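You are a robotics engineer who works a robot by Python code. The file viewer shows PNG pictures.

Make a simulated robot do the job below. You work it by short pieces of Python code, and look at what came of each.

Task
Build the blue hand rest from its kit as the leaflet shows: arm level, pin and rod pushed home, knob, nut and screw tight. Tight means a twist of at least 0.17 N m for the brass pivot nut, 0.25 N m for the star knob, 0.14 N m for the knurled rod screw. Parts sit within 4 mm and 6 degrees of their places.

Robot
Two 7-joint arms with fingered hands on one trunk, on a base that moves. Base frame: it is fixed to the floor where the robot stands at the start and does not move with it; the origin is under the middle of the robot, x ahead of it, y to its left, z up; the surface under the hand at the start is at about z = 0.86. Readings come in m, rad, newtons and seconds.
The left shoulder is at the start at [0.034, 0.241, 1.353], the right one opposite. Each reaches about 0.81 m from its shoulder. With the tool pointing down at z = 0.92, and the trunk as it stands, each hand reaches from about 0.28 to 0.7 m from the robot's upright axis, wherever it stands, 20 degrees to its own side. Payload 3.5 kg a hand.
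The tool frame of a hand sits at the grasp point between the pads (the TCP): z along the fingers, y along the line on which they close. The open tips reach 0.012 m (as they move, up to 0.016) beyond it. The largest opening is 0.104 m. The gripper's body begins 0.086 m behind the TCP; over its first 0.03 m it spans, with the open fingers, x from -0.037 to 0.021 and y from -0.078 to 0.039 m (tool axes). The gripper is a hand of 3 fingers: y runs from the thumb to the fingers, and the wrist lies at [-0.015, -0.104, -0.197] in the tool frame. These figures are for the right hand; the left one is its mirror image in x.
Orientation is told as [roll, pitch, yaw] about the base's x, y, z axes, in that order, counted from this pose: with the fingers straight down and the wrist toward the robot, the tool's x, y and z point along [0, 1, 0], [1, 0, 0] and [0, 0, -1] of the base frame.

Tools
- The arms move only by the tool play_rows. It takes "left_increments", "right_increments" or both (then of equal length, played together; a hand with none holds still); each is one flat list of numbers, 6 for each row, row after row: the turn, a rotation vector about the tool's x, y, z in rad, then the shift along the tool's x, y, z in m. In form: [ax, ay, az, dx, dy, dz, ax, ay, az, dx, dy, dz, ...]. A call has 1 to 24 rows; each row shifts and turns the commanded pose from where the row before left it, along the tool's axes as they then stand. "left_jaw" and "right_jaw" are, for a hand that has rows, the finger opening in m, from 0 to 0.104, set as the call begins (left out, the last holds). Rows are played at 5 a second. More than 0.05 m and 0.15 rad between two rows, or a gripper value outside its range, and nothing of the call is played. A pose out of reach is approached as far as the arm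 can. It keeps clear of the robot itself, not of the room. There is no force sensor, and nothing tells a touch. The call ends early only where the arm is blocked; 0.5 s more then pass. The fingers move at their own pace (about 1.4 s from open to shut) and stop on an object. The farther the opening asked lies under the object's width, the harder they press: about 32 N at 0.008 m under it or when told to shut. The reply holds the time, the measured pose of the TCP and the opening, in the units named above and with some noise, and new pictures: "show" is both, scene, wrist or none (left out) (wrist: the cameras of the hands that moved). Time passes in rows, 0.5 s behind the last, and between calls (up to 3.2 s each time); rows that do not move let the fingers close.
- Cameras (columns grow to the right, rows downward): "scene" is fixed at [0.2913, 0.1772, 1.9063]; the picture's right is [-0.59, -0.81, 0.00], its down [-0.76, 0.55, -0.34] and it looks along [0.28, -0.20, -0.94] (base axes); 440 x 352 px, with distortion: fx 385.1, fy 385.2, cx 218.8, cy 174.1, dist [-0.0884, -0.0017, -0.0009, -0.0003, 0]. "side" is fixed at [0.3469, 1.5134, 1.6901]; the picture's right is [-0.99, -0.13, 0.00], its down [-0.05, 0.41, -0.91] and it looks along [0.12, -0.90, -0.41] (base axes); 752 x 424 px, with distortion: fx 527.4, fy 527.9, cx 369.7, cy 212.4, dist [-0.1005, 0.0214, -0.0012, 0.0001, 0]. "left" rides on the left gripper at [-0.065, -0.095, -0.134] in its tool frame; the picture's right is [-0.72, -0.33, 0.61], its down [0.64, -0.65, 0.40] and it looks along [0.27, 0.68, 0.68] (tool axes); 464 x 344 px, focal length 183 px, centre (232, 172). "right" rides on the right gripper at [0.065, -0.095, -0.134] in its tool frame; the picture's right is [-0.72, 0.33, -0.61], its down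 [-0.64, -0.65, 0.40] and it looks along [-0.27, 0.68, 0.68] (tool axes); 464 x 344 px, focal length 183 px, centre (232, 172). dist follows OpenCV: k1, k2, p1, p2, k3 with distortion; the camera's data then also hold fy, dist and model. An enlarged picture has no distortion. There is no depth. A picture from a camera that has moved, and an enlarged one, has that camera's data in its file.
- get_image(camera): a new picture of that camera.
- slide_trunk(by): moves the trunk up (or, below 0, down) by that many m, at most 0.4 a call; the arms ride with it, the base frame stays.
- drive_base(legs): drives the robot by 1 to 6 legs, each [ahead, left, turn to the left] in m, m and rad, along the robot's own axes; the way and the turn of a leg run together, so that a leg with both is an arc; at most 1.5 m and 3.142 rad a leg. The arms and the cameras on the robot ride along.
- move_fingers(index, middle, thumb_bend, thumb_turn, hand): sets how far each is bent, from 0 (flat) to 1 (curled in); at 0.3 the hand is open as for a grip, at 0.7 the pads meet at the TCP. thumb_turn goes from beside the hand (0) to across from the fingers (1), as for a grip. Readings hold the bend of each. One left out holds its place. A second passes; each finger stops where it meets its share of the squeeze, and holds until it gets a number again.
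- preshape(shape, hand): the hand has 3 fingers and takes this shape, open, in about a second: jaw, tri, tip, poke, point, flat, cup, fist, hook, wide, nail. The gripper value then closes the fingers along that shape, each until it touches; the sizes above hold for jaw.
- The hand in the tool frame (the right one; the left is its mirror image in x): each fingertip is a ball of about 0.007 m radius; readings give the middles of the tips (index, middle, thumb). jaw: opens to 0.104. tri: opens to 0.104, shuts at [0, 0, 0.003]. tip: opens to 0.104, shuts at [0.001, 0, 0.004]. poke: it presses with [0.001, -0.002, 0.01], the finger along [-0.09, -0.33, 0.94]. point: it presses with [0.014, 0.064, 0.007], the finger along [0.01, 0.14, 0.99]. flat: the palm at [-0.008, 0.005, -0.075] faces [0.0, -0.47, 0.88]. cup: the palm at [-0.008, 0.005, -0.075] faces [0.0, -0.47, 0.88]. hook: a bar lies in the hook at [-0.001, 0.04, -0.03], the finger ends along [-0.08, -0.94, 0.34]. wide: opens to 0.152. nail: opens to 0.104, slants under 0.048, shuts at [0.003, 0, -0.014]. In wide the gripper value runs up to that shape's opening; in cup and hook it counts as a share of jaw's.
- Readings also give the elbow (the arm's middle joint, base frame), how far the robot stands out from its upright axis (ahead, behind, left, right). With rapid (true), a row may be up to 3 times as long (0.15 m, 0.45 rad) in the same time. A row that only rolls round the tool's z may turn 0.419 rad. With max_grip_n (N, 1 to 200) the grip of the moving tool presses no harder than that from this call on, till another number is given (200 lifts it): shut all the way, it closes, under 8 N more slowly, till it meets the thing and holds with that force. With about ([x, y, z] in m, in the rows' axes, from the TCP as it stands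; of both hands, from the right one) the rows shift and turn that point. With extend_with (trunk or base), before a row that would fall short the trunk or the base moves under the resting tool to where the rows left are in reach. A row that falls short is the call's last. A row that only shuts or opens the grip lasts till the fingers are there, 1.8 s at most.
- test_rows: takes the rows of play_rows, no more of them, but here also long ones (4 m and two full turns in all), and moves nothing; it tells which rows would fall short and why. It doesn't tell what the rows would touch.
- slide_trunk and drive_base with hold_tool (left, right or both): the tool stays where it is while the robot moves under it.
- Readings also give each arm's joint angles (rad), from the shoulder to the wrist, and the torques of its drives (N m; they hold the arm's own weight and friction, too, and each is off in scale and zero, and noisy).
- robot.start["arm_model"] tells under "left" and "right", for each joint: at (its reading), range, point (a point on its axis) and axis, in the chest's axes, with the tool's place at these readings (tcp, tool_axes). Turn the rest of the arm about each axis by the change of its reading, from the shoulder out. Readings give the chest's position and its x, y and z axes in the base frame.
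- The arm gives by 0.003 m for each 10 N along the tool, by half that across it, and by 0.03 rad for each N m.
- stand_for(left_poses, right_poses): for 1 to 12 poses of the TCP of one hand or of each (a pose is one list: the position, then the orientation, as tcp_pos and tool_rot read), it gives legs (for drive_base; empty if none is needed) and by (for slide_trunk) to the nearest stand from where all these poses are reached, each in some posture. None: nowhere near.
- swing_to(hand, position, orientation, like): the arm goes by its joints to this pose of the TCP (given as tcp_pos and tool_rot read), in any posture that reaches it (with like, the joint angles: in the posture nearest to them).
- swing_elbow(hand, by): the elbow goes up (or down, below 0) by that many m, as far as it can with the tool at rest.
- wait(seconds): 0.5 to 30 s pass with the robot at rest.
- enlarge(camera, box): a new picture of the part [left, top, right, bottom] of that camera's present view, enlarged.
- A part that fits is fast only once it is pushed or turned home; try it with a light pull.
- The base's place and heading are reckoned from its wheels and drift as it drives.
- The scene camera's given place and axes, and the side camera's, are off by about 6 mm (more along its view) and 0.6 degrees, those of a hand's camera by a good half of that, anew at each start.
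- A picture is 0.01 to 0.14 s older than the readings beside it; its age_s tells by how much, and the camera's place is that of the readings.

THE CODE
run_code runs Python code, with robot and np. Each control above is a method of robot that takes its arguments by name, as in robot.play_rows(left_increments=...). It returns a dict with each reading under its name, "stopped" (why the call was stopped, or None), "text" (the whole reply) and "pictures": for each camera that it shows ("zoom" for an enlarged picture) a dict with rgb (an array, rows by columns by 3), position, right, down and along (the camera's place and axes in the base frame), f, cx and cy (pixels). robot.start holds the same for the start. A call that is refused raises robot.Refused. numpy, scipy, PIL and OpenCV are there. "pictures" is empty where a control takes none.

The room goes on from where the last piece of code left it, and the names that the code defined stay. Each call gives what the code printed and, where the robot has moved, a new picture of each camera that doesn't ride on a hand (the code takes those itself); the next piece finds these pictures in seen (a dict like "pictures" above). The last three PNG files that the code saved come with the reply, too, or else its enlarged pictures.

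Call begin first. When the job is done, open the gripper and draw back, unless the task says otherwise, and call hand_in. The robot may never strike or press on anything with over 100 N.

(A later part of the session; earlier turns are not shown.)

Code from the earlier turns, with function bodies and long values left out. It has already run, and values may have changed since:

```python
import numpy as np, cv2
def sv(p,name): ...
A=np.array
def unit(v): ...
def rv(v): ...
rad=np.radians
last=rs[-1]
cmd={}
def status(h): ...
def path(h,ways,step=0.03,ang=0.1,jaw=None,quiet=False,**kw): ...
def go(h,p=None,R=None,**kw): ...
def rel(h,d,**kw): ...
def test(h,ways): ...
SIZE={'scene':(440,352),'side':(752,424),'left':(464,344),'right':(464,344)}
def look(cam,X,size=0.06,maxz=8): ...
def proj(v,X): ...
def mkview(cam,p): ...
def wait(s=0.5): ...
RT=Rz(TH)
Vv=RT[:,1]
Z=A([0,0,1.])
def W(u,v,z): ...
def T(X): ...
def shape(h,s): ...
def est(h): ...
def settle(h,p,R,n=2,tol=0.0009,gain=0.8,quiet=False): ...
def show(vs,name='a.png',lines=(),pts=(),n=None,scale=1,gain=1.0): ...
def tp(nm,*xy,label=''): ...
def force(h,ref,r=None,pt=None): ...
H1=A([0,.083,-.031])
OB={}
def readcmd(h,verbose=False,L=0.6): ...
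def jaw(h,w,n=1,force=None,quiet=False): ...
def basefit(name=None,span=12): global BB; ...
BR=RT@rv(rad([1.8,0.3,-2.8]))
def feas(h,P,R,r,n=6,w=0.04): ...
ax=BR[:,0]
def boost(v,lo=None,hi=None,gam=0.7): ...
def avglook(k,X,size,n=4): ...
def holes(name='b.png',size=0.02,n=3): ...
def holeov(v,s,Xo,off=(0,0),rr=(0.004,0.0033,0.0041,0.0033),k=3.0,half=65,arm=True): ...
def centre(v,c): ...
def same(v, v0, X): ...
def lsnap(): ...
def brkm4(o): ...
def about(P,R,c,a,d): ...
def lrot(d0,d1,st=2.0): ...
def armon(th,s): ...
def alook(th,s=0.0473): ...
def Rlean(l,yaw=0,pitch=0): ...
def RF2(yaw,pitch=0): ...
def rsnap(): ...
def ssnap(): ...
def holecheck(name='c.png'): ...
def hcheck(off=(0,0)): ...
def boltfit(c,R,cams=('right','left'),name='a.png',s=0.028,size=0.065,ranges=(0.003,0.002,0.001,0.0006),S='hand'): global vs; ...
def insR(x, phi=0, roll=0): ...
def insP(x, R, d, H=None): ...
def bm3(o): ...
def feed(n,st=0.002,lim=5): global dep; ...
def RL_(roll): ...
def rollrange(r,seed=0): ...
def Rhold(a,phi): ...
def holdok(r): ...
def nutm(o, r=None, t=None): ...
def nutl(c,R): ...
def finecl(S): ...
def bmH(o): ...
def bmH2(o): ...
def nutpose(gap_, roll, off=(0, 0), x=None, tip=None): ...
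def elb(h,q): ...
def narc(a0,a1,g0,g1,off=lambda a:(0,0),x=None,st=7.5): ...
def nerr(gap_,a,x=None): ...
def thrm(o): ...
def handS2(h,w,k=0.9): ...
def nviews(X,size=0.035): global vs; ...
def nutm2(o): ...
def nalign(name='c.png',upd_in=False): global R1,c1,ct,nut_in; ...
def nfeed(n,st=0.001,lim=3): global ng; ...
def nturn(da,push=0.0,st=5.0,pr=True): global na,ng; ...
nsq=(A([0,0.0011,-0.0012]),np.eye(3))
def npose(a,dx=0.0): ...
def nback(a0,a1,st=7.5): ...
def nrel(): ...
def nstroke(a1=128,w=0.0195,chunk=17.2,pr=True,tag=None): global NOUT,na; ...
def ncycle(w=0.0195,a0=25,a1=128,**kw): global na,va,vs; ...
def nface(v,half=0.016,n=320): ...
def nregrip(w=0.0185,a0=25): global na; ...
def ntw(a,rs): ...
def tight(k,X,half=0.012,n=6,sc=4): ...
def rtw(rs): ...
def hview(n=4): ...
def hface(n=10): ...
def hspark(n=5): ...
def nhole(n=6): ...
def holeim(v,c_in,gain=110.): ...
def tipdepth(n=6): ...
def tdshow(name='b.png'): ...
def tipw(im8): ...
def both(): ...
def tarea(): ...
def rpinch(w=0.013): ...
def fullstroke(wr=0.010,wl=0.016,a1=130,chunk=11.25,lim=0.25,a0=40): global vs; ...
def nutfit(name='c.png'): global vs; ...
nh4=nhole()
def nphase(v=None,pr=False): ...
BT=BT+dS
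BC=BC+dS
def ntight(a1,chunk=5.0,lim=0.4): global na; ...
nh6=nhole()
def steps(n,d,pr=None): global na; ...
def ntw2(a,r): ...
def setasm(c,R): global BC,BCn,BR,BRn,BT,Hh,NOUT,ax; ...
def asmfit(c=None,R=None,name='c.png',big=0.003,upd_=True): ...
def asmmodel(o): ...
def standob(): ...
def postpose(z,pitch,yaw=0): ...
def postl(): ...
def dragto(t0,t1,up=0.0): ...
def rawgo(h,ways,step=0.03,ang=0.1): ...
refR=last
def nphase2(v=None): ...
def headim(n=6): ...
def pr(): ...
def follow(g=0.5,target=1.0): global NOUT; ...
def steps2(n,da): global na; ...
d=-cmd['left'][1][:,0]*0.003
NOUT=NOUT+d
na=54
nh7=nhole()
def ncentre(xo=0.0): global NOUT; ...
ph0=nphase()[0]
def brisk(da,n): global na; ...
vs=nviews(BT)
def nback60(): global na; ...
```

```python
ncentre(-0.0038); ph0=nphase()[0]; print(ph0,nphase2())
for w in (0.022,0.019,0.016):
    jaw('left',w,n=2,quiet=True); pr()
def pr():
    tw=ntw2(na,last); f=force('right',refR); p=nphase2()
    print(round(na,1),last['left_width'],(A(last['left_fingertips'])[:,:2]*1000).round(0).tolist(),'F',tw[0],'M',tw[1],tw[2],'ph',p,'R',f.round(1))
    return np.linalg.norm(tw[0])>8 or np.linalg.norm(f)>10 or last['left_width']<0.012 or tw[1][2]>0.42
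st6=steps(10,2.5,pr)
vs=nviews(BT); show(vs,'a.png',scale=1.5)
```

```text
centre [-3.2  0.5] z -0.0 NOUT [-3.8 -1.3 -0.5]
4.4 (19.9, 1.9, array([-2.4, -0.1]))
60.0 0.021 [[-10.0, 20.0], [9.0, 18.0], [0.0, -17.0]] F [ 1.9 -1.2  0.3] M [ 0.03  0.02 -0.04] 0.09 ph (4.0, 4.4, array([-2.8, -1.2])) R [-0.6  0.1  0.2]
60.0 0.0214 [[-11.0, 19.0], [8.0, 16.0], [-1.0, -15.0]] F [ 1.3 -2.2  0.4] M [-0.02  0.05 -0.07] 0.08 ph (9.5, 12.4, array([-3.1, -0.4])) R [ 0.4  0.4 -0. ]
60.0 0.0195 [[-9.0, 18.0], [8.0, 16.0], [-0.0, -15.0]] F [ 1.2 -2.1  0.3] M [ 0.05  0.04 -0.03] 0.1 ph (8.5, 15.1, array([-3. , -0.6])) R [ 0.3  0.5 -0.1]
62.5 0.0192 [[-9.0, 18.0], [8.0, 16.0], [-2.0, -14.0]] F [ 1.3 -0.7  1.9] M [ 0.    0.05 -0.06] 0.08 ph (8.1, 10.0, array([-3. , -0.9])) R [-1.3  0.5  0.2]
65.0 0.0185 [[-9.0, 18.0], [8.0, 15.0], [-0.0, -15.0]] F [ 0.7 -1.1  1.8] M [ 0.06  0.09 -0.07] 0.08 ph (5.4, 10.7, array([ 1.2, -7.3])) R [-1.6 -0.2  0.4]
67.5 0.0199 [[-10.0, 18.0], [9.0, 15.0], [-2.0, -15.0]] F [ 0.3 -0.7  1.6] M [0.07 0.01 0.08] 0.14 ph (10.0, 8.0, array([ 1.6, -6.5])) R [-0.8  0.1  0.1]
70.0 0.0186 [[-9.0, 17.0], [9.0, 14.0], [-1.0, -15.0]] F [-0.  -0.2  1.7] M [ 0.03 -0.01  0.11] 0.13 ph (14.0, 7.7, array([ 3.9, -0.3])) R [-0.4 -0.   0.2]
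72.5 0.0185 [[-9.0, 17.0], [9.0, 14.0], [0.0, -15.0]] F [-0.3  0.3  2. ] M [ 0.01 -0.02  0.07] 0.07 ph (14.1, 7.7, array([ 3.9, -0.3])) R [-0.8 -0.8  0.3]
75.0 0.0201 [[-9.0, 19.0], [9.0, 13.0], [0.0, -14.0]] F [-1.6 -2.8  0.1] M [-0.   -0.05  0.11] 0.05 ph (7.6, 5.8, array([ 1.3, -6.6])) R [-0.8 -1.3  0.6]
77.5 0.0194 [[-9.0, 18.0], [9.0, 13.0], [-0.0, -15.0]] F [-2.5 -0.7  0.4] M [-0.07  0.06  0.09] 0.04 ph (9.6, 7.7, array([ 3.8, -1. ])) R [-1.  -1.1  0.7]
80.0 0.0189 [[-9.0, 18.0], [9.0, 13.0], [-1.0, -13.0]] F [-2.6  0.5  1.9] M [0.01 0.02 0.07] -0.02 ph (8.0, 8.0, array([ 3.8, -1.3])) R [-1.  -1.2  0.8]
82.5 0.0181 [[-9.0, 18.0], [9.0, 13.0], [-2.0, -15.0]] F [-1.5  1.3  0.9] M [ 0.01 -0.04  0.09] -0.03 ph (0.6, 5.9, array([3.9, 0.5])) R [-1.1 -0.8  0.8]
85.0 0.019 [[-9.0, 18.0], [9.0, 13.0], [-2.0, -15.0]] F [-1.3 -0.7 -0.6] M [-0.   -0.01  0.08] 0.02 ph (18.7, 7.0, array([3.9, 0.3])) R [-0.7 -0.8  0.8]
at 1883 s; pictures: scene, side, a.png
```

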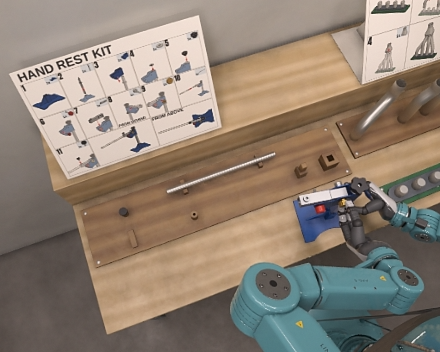

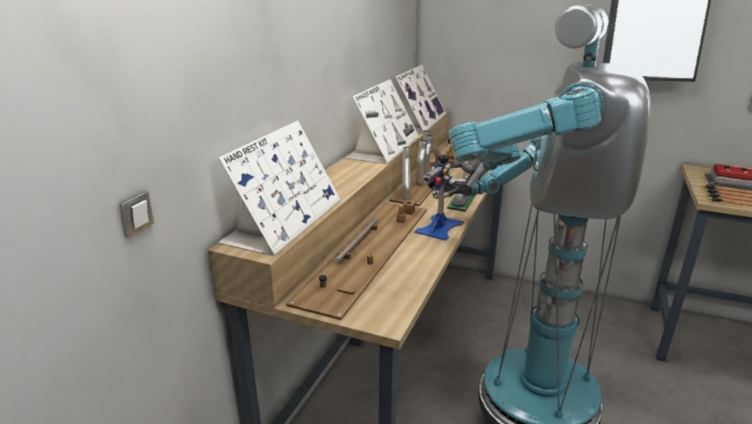

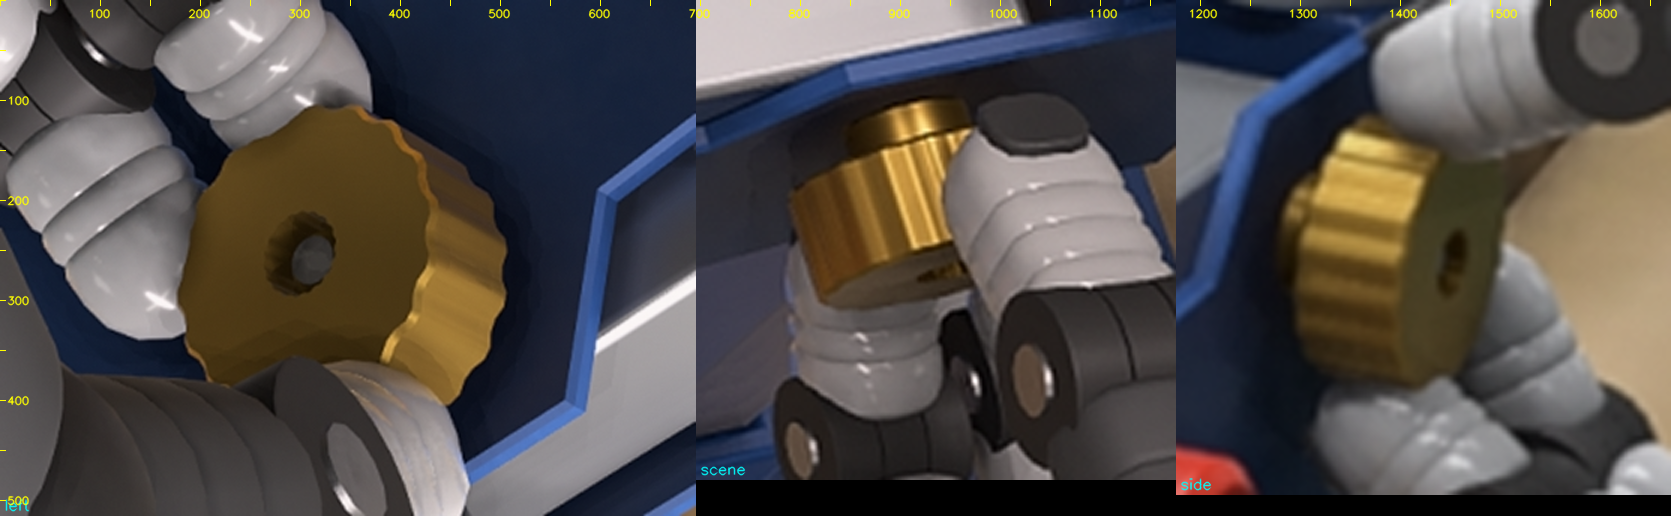

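```python
nback60(); ncentre(0.0); ph0=nphase()[0]
for w in (0.020,0.016,0.012,0.006):
    jaw('left',w,n=3,quiet=True)
pr()
st7=steps(13,2.0,pr)
vs=nviews(BT); show(vs,'a.png',scale=1.5)
nback60(); print('was',ph0)
```

```text
60.0 (5.2, 2.6, array([-1.2,  0.6]), 1.0) (0.1, 1.7, array([-0.4, -0.2])) [-0.2  0.5 -0.2]
centre [-0.3 -0.4] z 0.0 NOUT [-3.8 -1.4 -1.1]
60.0 0.0144 [[-8.0, 15.0], [10.0, 15.0], [1.0, -14.0]] F [ 1.2 -1.3 -0.3] M [-0.01  0.02 -0.06] 0.03 ph (18.2, 2.0, array([ 1. , -1.5])) R [ 0.5  0.  -0.4]
62.0 0.0142 [[-8.0, 15.0], [10.0, 15.0], [0.0, -15.0]] F [-0.1 -0.2  0.2] M [0.01 0.01 0.01] 0.02 ph (17.6, 1.8, array([ 0.8, -1.3])) R [ 0.6 -0.1 -0.4]
64.0 0.0141 [[-7.0, 16.0], [10.0, 15.0], [-1.0, -15.0]] F [-0.9 -0.8  0.2] M [-0.02  0.05 -0.04] -0.02 ph (16.0, 1.9, array([ 0.4, -1.3])) R [-0.3 -0.9  0. ]
66.0 0.0132 [[-9.0, 15.0], [10.0, 15.0], [-1.0, -15.0]] F [-3.3  0.5  3. ] M [ 0.07 -0.04  0.07] -0.1 ph (15.7, 1.9, array([-0.1, -0.8])) R [ 0.4 -0.6 -0.3]
68.0 0.0131 [[-10.0, 15.0], [9.0, 15.0], [-1.0, -15.0]] F [-3.4  1.1  1.9] M [ 0.05 -0.04  0.16] -0.03 ph (14.6, 1.8, array([-0.4, -1.1])) R [-0.5 -1.4  0.1]
70.0 0.0135 [[-8.0, 15.0], [11.0, 14.0], [-1.0, -15.0]] F [-2.8  2.2  2. ] M [ 0.03 -0.07  0.14] -0.05 ph (13.3, 2.1, array([ 0.3, -1.2])) R [ 0.3 -0.7 -0.3]
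72.0 0.0135 [[-8.0, 15.0], [11.0, 14.0], [-1.0, -15.0]] F [-3.6  2.9  1.4] M [ 0.04 -0.04  0.25] 0.02 ph (12.3, 2.1, array([ 0.4, -1.1])) R [-0.6 -1.7  0.2]
74.0 0.0134 [[-8.0, 15.0], [11.0, 14.0], [-1.0, -15.0]] F [-3.   3.6  2.2] M [0.05 0.02 0.17] 0.02 ph (11.1, 2.1, array([ 0.3, -1. ])) R [ 0.  -1.1 -0.2]
76.0 0.0134 [[-8.0, 15.0], [11.0, 14.0], [-1.0, -15.0]] F [-1.9  4.6  2. ] M [ 0.01 -0.03  0.29] 0.13 ph (9.5, 2.2, array([ 0.4, -1.1])) R [-0.  -0.1 -0.2]
78.0 0.0134 [[-8.0, 15.0], [11.0, 14.0], [-1.0, -15.0]] F [-0.8  3.7  1.5] M [ 0.05 -0.01  0.28] 0.2 ph (8.3, 2.4, array([ 0.5, -0.8])) R [-1.2 -1.   0.3]
80.0 0.0132 [[-9.0, 14.0], [11.0, 14.0], [-1.0, -15.0]] F [-0.9  2.5  1.3] M [0.02 0.   0.29] 0.22 ph (7.0, 2.6, array([ 0.7, -0.7])) R [-0.4 -0.3 -0.2]
82.0 0.0132 [[-9.0, 14.0], [11.0, 14.0], [-1.0, -15.0]] F [-1.8  2.2 -0.7] M [-0.02 -0.02  0.23] 0.09 ph (7.7, 2.6, array([ 1. , -0.6])) R [-0.2 -0.6 -0.2]
84.0 0.0133 [[-9.0, 14.0], [11.0, 14.0], [2.0, -15.0]] F [-1.2  3.  -0.7] M [0.01 0.   0.27] 0.16 ph (9.8, 2.6, array([ 1.6, -0.7])) R [ 0.3  0.3 -0.2]
86.0 0.0133 [[-9.0, 14.0], [11.0, 14.0], [2.0, -15.0]] F [-0.8  4.5  1.1] M [ 0.01 -0.    0.31] 0.22 ph (9.8, 2.6, array([ 1.6, -0.6])) R [-0.1 -0.3 -0.1]
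60.0 (14.8, 2.5, array([-3. , -1.5]), 1.0) (13.1, 2.0, array([-2.4, -1.6])) [-2.2 -0.8  0.4]
was 5.2
at 1907 s; pictures: scene, side, a.png
```

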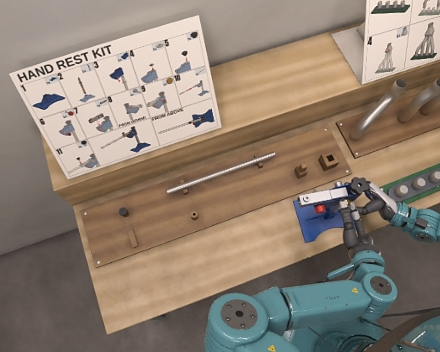

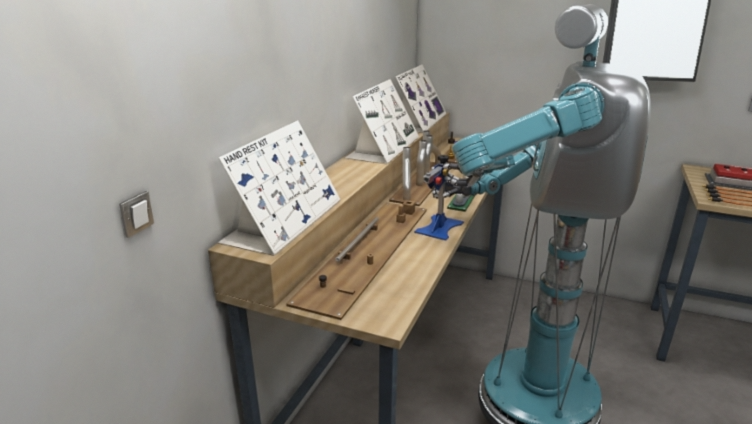

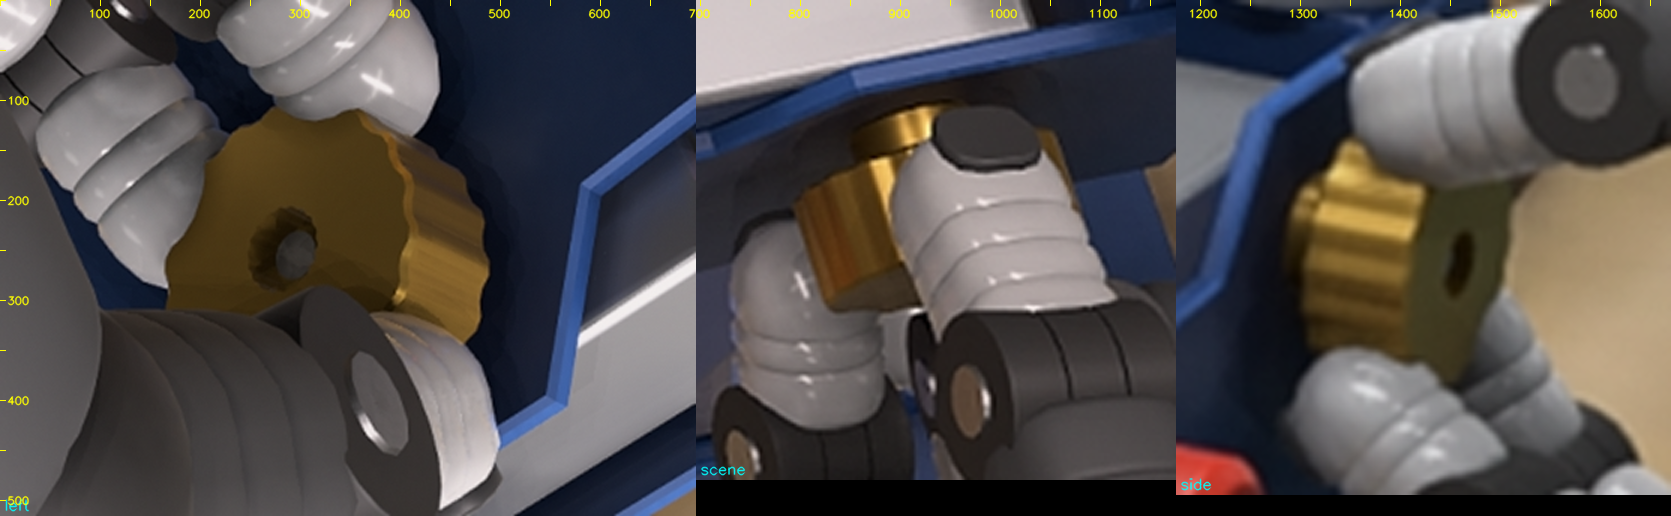

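```python
rel('left',-ax*0.035,step=0.008)
asmfit(big=0.002,name='c.png'); standob()
PH=BC+BR@(H1+A([-0.0143,0,0]))
def crop2(k,X,half,n=4,sz=600,gam=0.7):
    v=avglook(k,X,0.02,n); uv=proj(v,X); h=int(half*v['f']/np.linalg.norm(X-v['o'])); x0,y0=max(0,int(uv[0])-h),max(0,int(uv[1])-h); k_=sz/(2*h)
    im=v['rgb'][y0:y0+2*h,x0:x0+2*h]; im=cv2.resize((255*(im/255.)**gam).astype(np.uint8),None,fx=k_,fy=k_,interpolation=cv2.INTER_CUBIC)
    return dict(v,rgb=im,f=v['f']*k_,cx=(v['cx']-x0+0.5)*k_-0.5,cy=(v['cy']-y0+0.5)*k_-0.5)
vv=dict(sc=crop2('scene',PH+ax*0.008,0.036),sd=crop2('side',PH,0.03),l=crop2('left',PH,0.02)); show(vv,'a.png')
```

```text
left t 1908.9 p [ 0.2767 -0.1815  1.0825] rpy [  90.5   60.1 -113.9] err mm [-0.6 -0.9  1.1] deg [ 0.14  0.06 -0.11] w 0.0297 q [ 1.16  0.52 -2.    2.28 -0.21 -1.31 -0.87]
BC [ 0.375  -0.1411  1.0963] rot [ 0.99 -0.68 -9.61]
at 1909 s; pictures: scene, side, c.png, a.png
```

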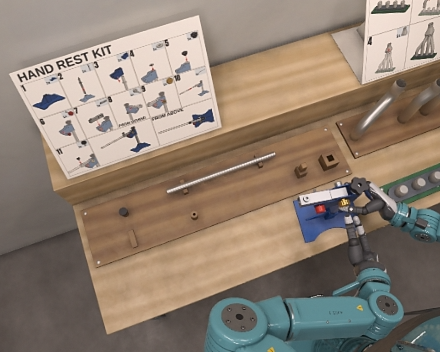

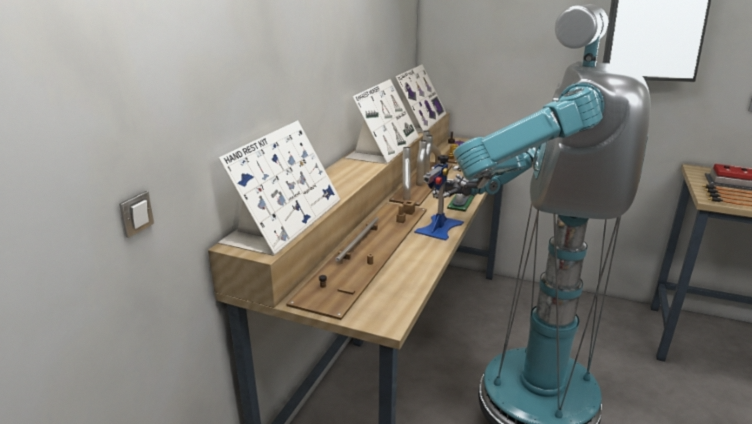

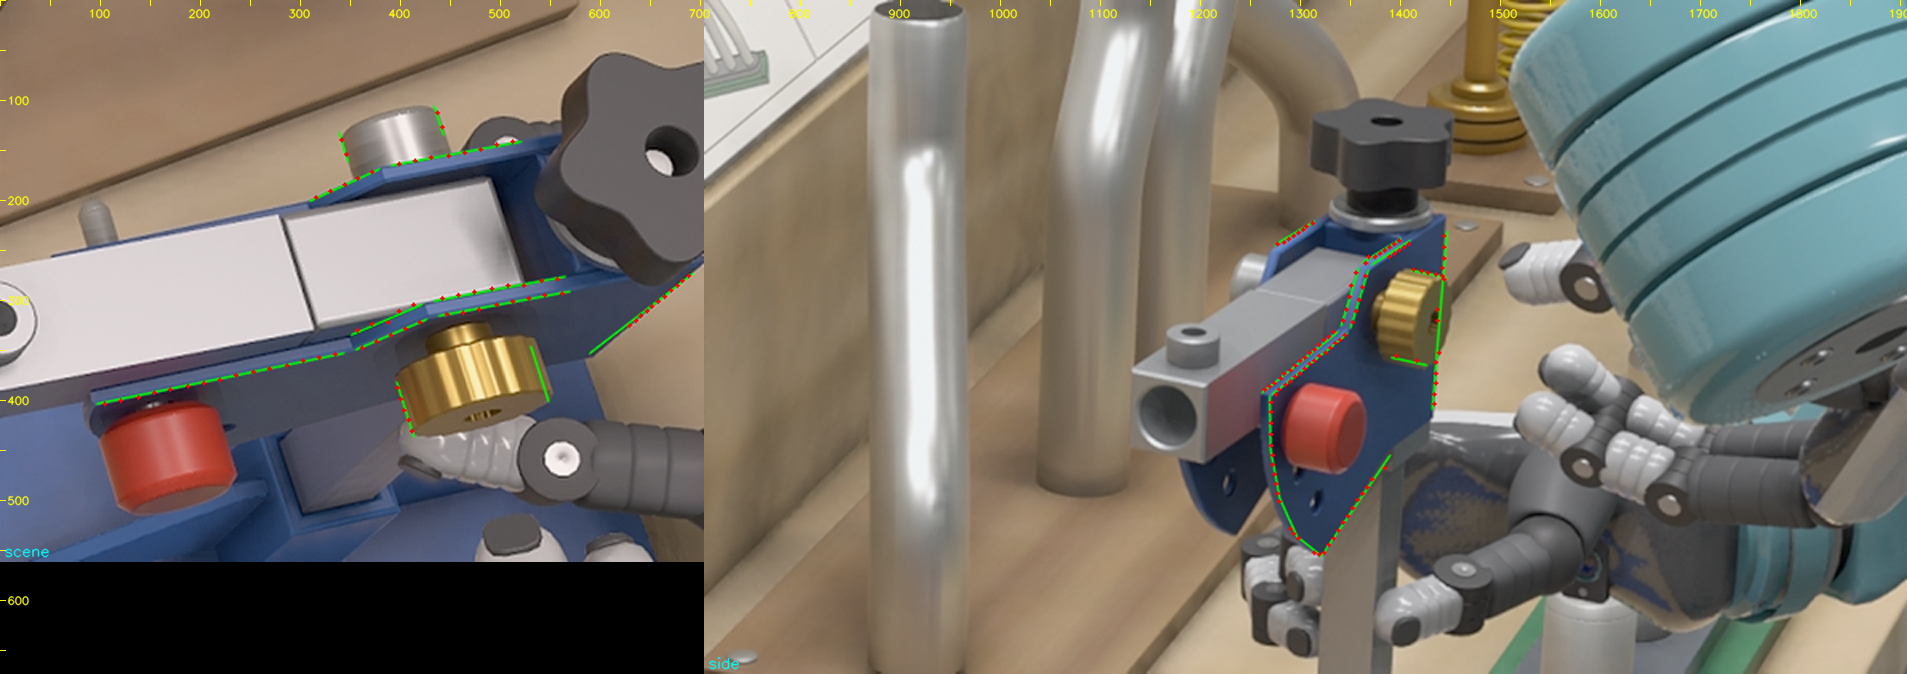

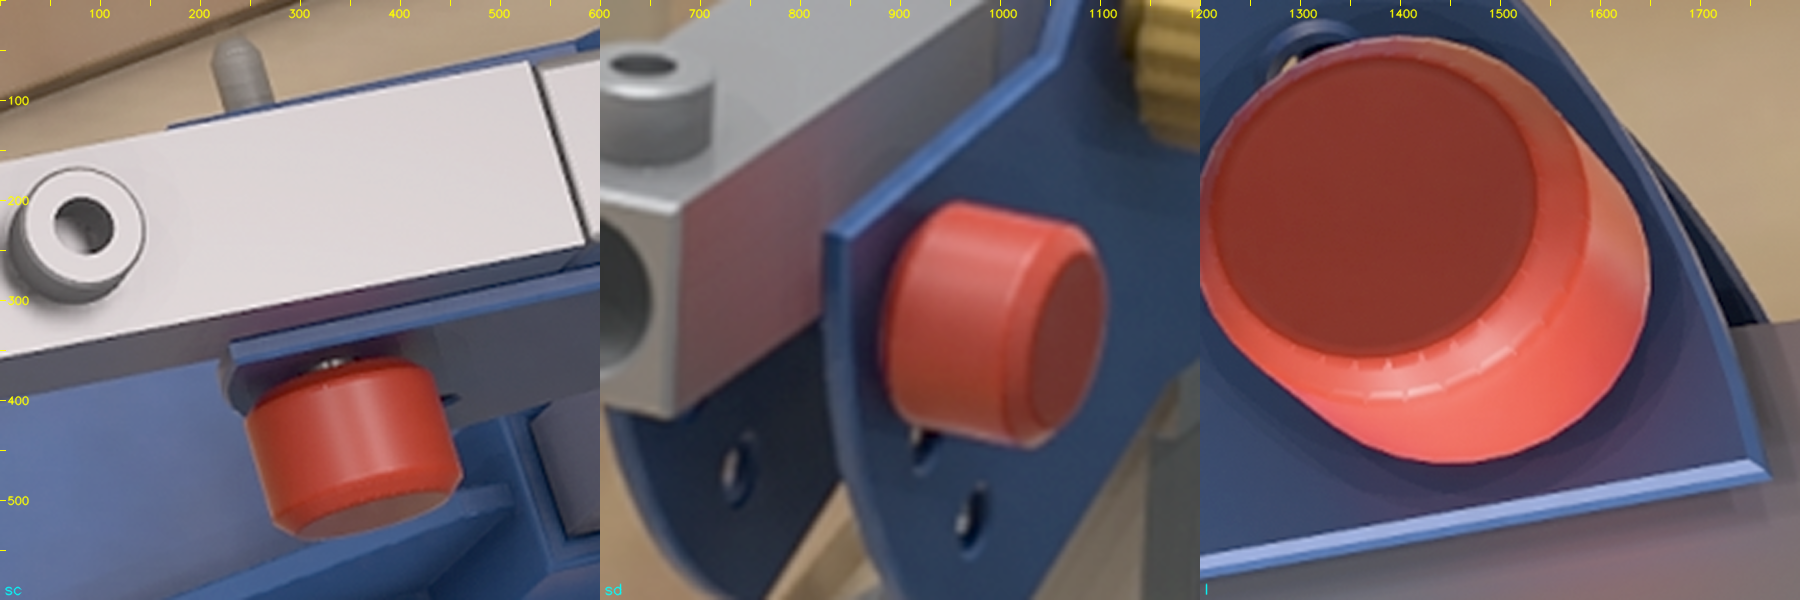

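```python
pf=tp('a',(382,510),(1068,338),label='pin face'); print('in bracket',(BR.T@(pf-BC)*1000).round(1))
rel('left',-ax*0.02,step=0.01,quiet=True)
shape('left','poke'); print((A(last['left_fingertips'])*1000).round(1).tolist()); readcmd('left',True)
PF_=BC+BR@(H1+A([(BR.T@(pf-BC))[0],0,0])); Rk=RL_(50); tipk=A([-0.001,-0.002,0.010])
def pokepose(g): return PF_-ax*g-Rk@tipk,Rk
print(test('left',[pokepose(0.03),pokepose(0.006)])[:120])
go('left',*pokepose(0.025),step=0.02); go('left',*pokepose(0.005),step=0.008,quiet=True); settle('left',*pokepose(0.005))
vv=dict(sc=crop2('scene',PH-ax*0.008,0.036),sd=crop2('side',PH-ax*0.012,0.03),l=crop2('left',PF_,0.02)); show(vv,'a.png',pts=[PF_])
```

```text
pin face [ 0.3579 -0.0557  1.0657] [0.3, 0.3]
in bracket [-31.4  80.8 -31.7]
[[-2.5, 4.0, 4.1], [9.0, -3.5, -43.6], [-10.8, 0.6, -39.2]]
left cmd off record by mm [ 0.2 -0.5  1.1] deg [-0.03 -0.03  0.01]
every row is in reach
left fingertips at the last pose, as now bent (base frame): [[0.323, -0.143, 1.061], [0.278, -0.12
left t 1912.5 p [ 0.3025 -0.1325  1.0661] rpy [  90.9   50.  -114.1] err mm [ 3.1 -0.5  0.9] deg [-0.11  0.08 -0.05] w 0.0 q [ 1.13  0.79 -2.04  2.26 -0.46 -0.99 -0.66]
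left at [ 0.3433 -0.0527  1.0652] off mm [ 0.1  0.3 -0.2] deg [-0.05  0.08  0.04] q [ 1.16  0.77 -2.02  2.22 -0.41 -0.95 -0.66]
at 1914 s; pictures: scene, side, a.png
```

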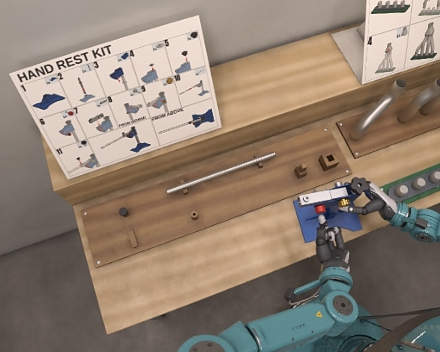

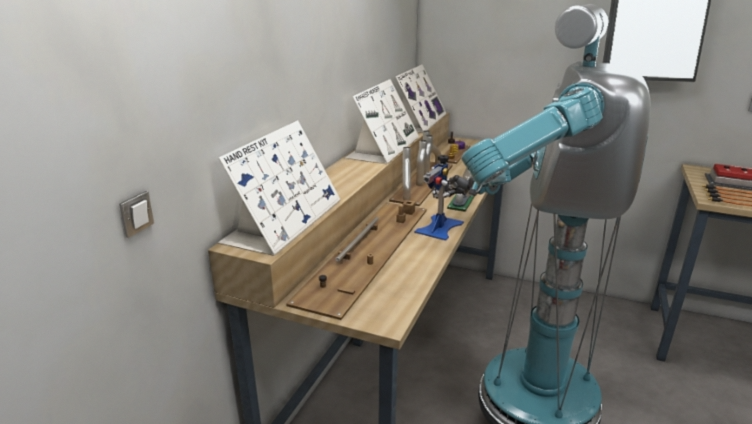

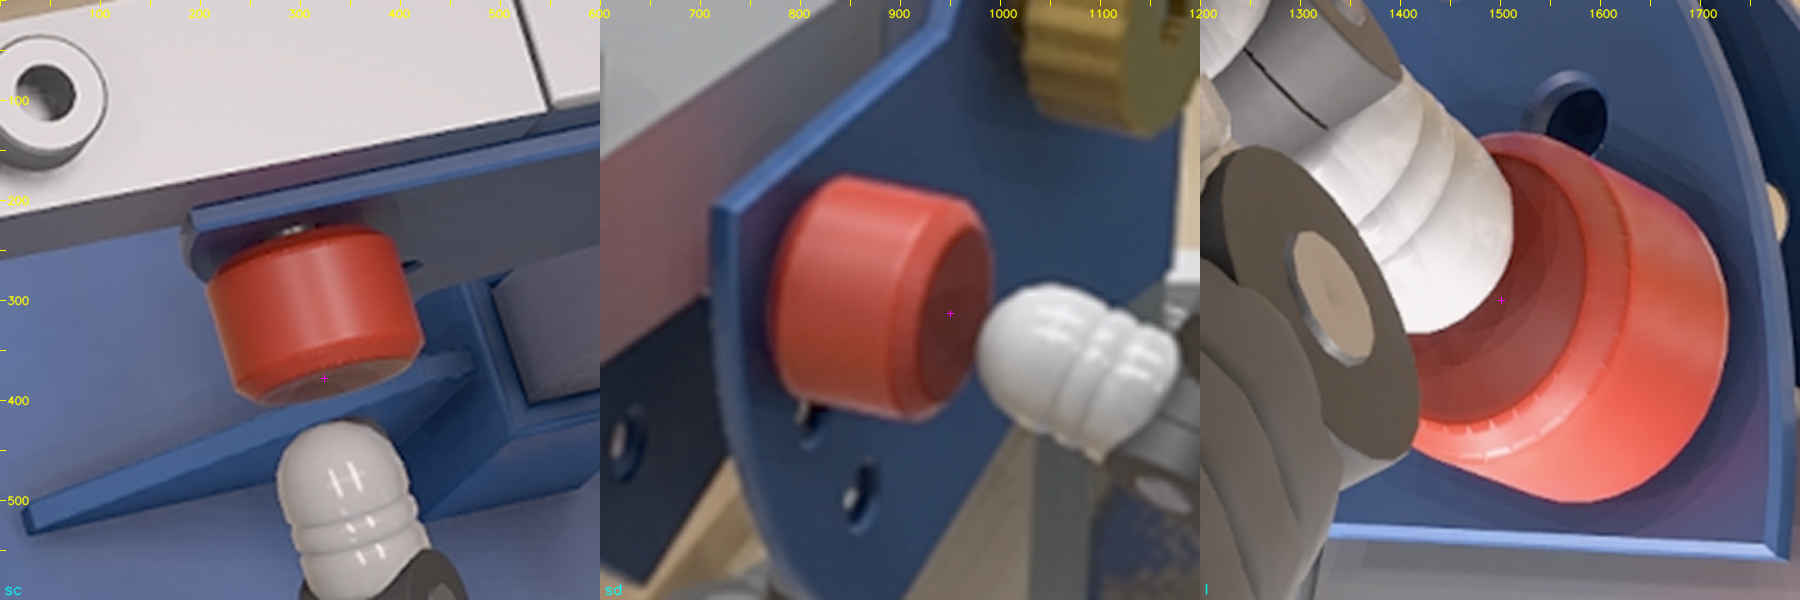

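```python
rel('left',BR@A([0.001,0,0.003]),quiet=True); r0=last; ims={}
for i in range(8):
    rel('left',ax*0.001,quiet=True); F=BR.T@RT@force('left',r0); print(i+1,F.round(1),force('right',refR).round(1))
    if i in (2,4,6,7) or F[0]>4.5: ims['s%d'%(i+1)]=crop2('scene',PH-ax*0.002,0.026,n=2,sz=460)
    if F[0]>4.5: break
show(ims,'a.png')
```

```text
1 [ 1.1 -0.4 -0.7] [-0.1 -0.2  0.4]
2 [ 1.9 -1.2 -1.1] [0.4 0.  0. ]
3 [ 1.3 -0.4 -0. ] [ 0.1  0.1 -0.1]
4 [ 1.4 -0.7 -0.7] [-0.1 -0.6  0.1]
5 [ 4.6 -1.6 -1.4] [-0.1  0.6 -0.1]
at 1917 s; pictures: scene, side, a.png
```

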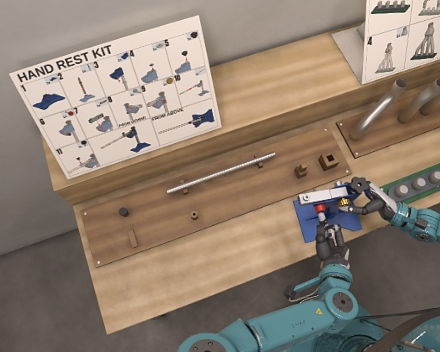

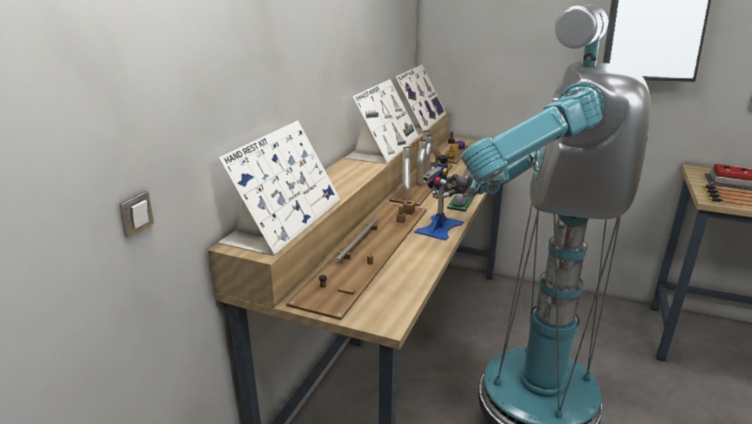

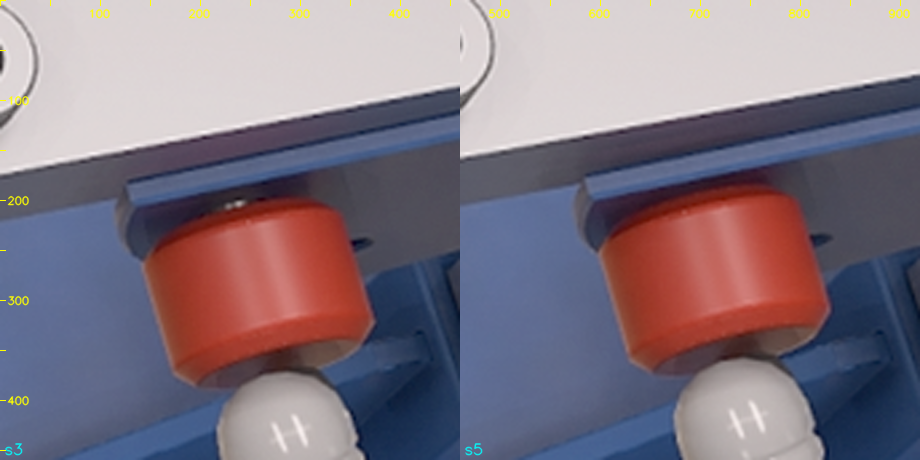

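```python
ims={'s5':ims['s5']}
rel('left',ax*0.001,quiet=True); print((BR.T@RT@force('left',r0)).round(1)); ims['s6']=crop2('scene',PH-ax*0.002,0.026,n=2,sz=460)
rel('left',-ax*0.006,step=0.002,quiet=True); rel('left',-ax*0.03,step=0.015,quiet=True); wait(1); ims['after']=crop2('scene',PH-ax*0.002,0.026,n=3,sz=460)
show(ims,'a.png'); asmfit(big=0.002,name='c.png'); basefit(span=2); standob()
```

```text
[ 3.4 -1.  -0.9]
BC [ 0.3748 -0.1409  1.0964] rot [ 1.19 -0.85 -9.53]
base [ 0.3755 -0.1435  0.8562] turn -8.1
at 1921 s; pictures: scene, side, a.png, c.png
```

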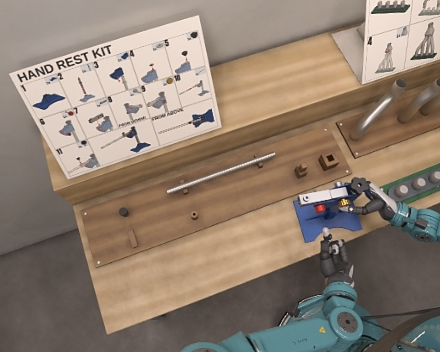

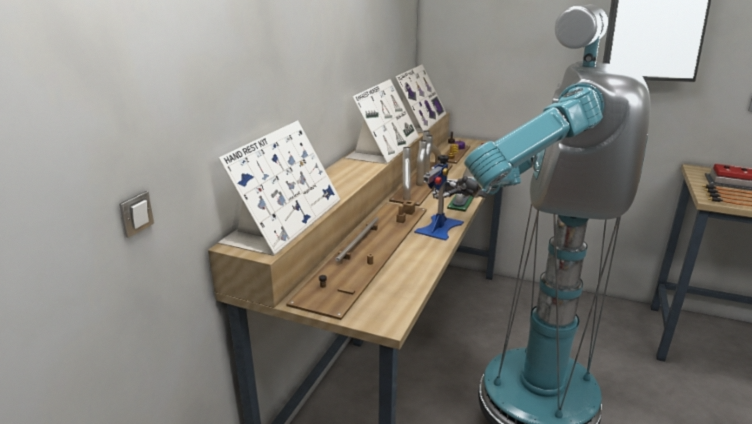

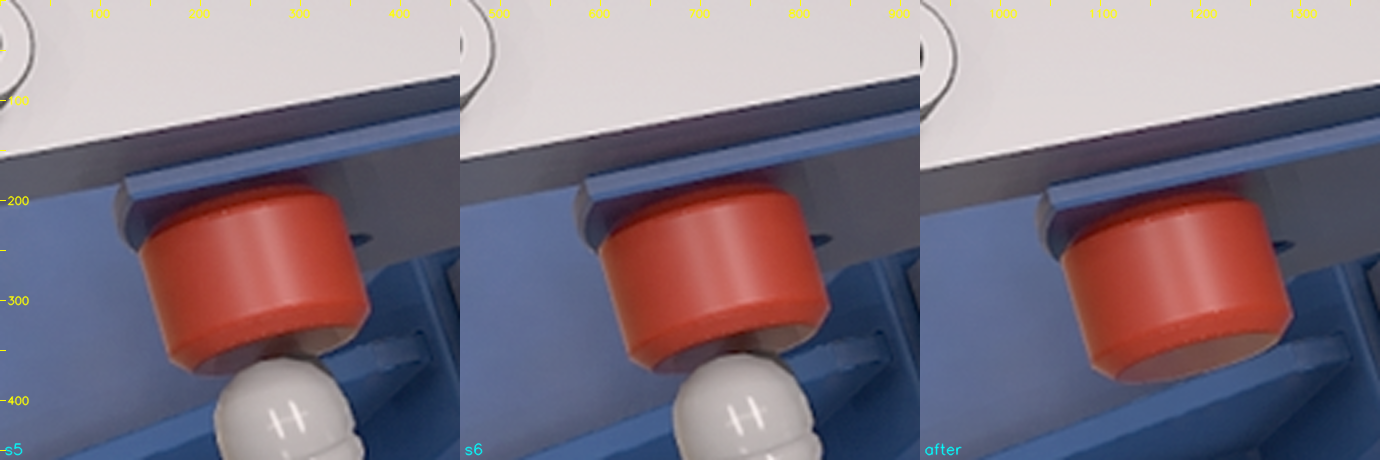

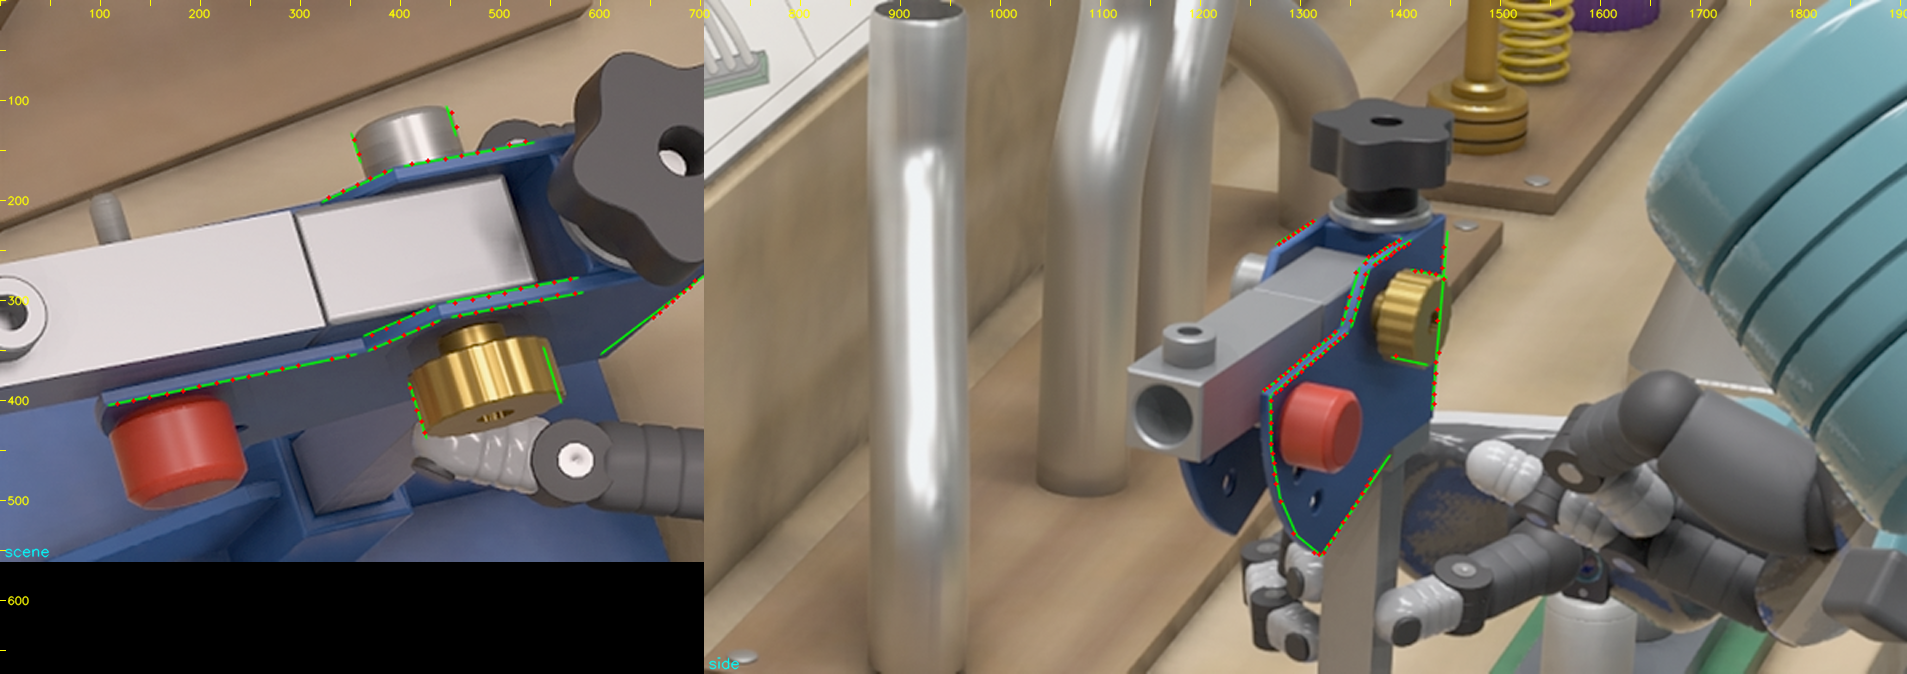

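```python
import inspect
print(status('left')); print(status('right'))
```

```text
left t 1920.6 p [ 0.2905 -0.1279  1.068 ] rpy [  90.8   50.  -114.1] err mm [ 0.5  0.7 -1. ] deg [-0.11  0.3   0.02] w 0.0 q [ 1.13  0.8  -2.06  2.31 -0.47 -1.02 -0.67]
None
right t 1920.6 p [ 0.3249 -0.237   0.9805] rpy [ 86.3   0.1 -23.9] err mm [0.9 0.8 0.5] deg [0.26 0.04 0.05] w 0.013 q [ 0.35  0.44 -1.05  1.31  0.63  0.37  1.46]
None
at 1921 s; pictures: none, as the robot has not moved
```

```python
v1=look('scene',W(0.5,0.05,0.9),0.6); v2=look('side',W(0.5,0.05,0.95),0.55)
show({'scene':v1},'a.png'); show({'side':v2},'b.png')
print(v1['rgb'].shape,v2['rgb'].shape)
```

```text
(351, 440, 3) (421, 752, 3)
at 1921 s; pictures: a.png, b.png
```

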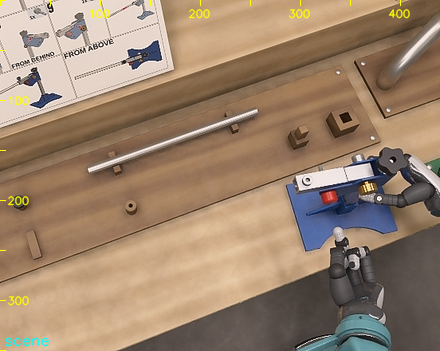

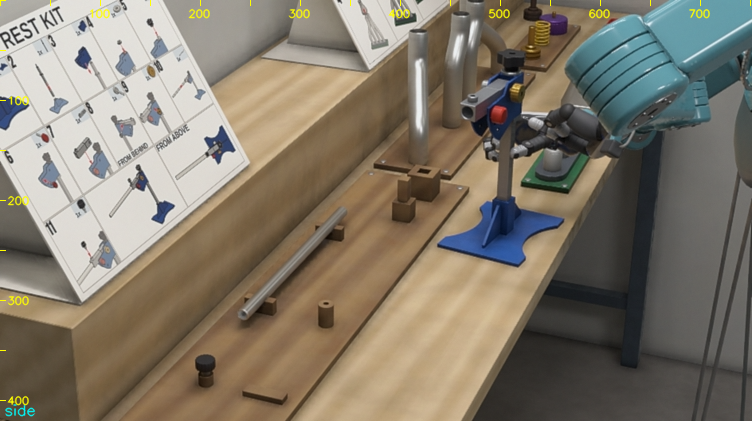

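```python
print(OB['leaflet'])
def enl(cam,box): return mkview(cam,robot.enlarge(camera=cam,box=box)['pictures']['zoom'])
print(SIZE)
L=OB['leaflet'][0]
v=avglook('side',W(0.80,0.17,1.08),0.16,3); v2=avglook('scene',W(0.8,0.16,1.05),0.3,3)
show({'side':v,'scene':v2},'a.png',scale=1.5)
e1={k+'L':crop2(k,W(0.593,0.25,0.88),0.025,3,450) for k in ('scene','side')}
e1.update({k+'R':crop2(k,W(0.593,-0.07,0.88),0.025,3,450) for k in ('scene','side')})
show(e1,'b.png')
```

```text
(array([0.765, 0.225, 1.125]), array([0.085, 0.225, 0.125]))
{'scene': (440, 352), 'side': (752, 424), 'left': (464, 344), 'right': (464, 344)}
at 1921 s; pictures: a.png, b.png
```

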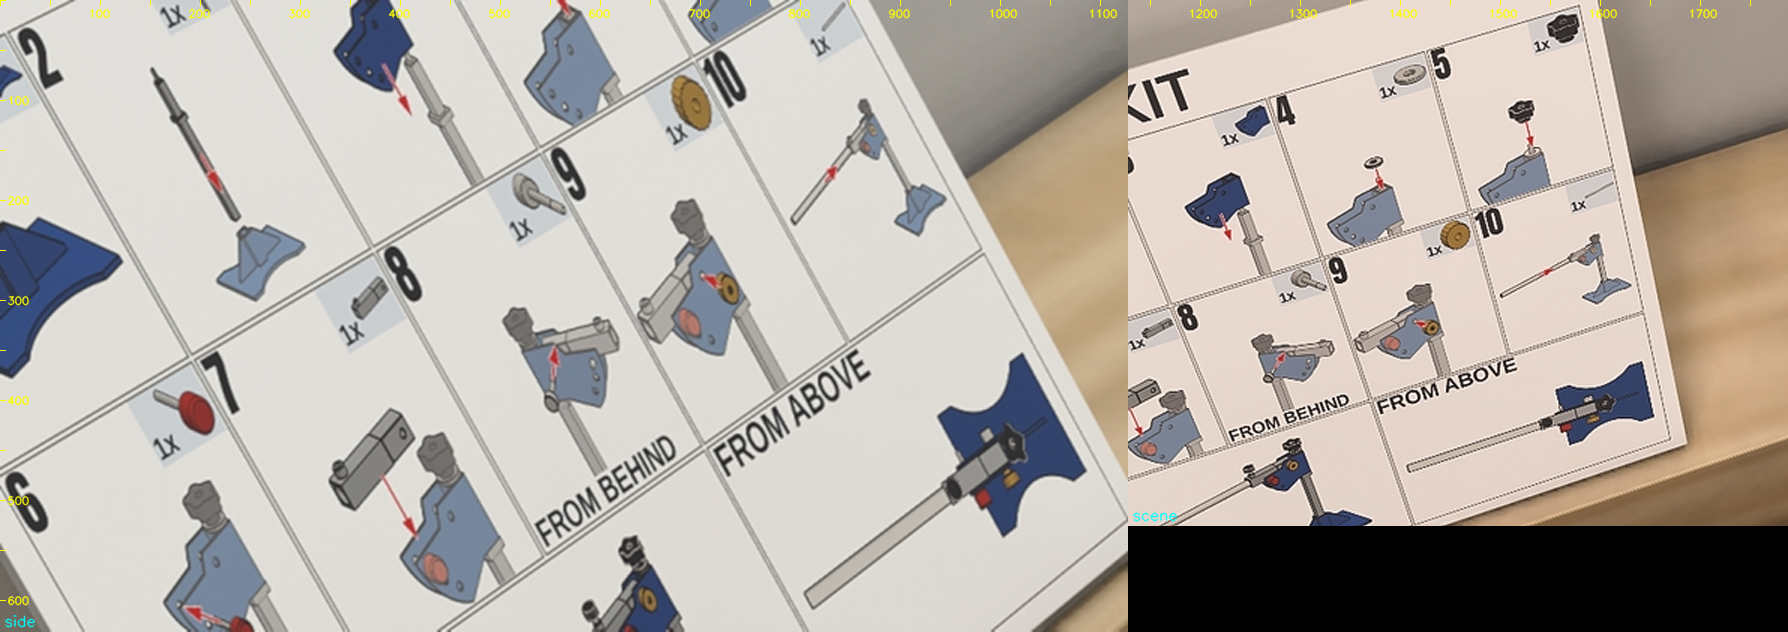

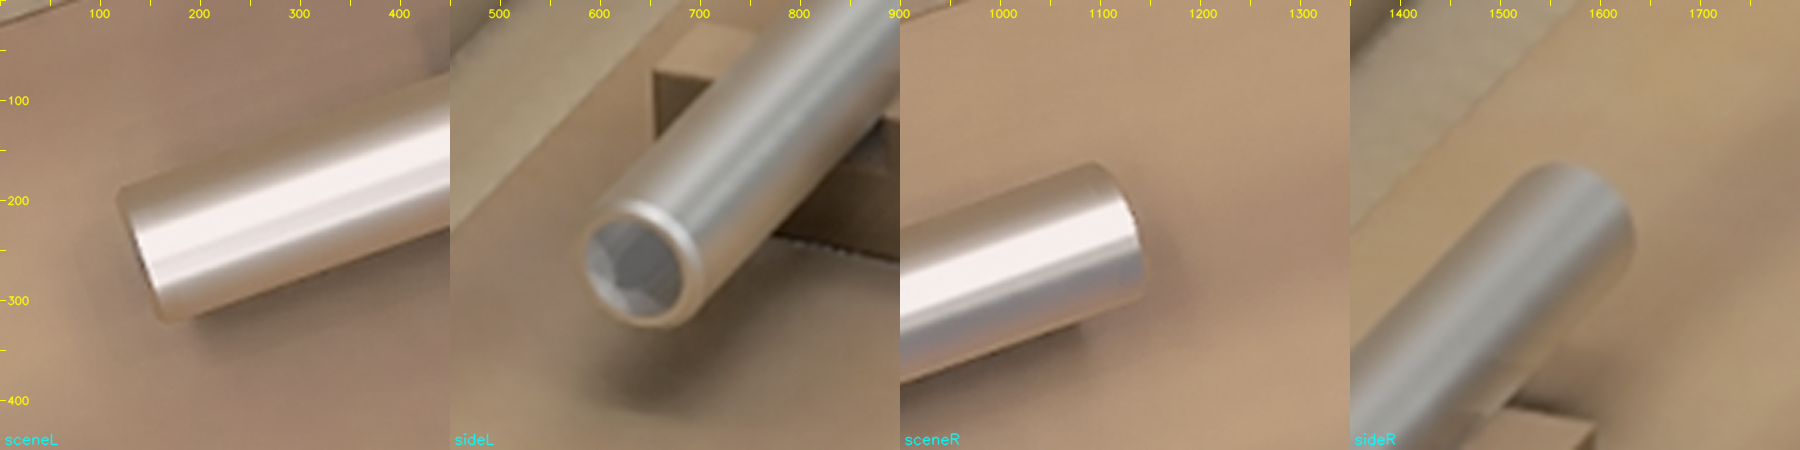

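```python
def Rrod(xdir,pitch):
    x=unit(xdir); z0=unit(-Z-x*(-Z@x)); R=np.stack([x,np.cross(z0,x),z0],1)
    return R@rv([-rad(pitch),0,0])
print(T(Rrod(Vv,30)[:,2]),T(Rrod(Vv,30)[:,1]))
cA,RA=armon(-1.5,0.0535); MO=cA+RA@A([0,0.0998,0]); print(T(MO),T(RA[:,1]))
for p in (0,15,30,45):
    print('pick',p,feas('left',W(0.593,0.09,0.88),Rrod(Vv,p),last))
for p in (0,30,45,60,75,90):
    print('ins',p,[feas('left',MO+RA[:,1]*s,Rrod(RA[:,1],p),last) for s in (0.19,0.10)])
```

```text
[ 0.5    0.    -0.866] [ 0.866 -0.     0.5  ]
[ 0.3966 -0.0128  1.081 ] [ 0.1658  0.9862 -0.0043]
pick 0 None
pick 15 None
pick 30 None
pick 45 None
ins 0 [(0.7, [0.81, 1.04, -0.87, 1.81, 0.91, -1.06, 0.52], (170, 'cam', 'armover')), (0.57, [0.8, 0.85, -0.88, 1.95, 0.7, -1.26, 0.72], (98, 'palm', 'armover'))]
ins 30 [(0.52, [0.37, 1.18, -0.75, 1.99, 0.01, -0.52, 1.21], (173, 'cam', 'armover')), (0.38, [0.38, 0.96, -0.78, 2.13, -0.06, -0.82, 1.11], (101, 'palm', 'armover'))]
ins 45 [(0.58, [0.02, 1.0, -0.43, 1.93, -0.69, -0.36, 1.63], (177, 'cam', 'armover')), (0.44, [0.11, 0.86, -0.62, 2.07, -0.62, -0.61, 1.4], (100, 'palm', 'armover'))]
ins 60 [(0.73, [-0.15, 0.43, 0.05, 1.78, -0.57, 0.16, 1.02], (178, 'cam', 'armover')), (0.59, [-0.08, 0.63, -0.41, 1.92, -1.5, -0.39, 2.0], (100, 'palm', 'armover'))]
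ins 75 [(0.96, [0.02, 0.76, -0.5, 1.55, 0.95, 0.77, -0.25], (144, 'wrist', 'apron')), (0.83, [-0.07, 0.52, -0.42, 1.69, 0.84, 0.63, -0.43], (101, 'palm', 'armover'))]
ins 90 [(0.93, [0.09, 0.53, -0.39, 1.22, 0.55, 1.08, 0.03], (87, 'wrist', 'apron')), (0.88, [0.08, 0.47, -0.57, 1.38, 0.69, 1.06, -0.26], (92, 'wrist', 'apron'))]
at 1921 s; pictures: none, as the robot has not moved
```

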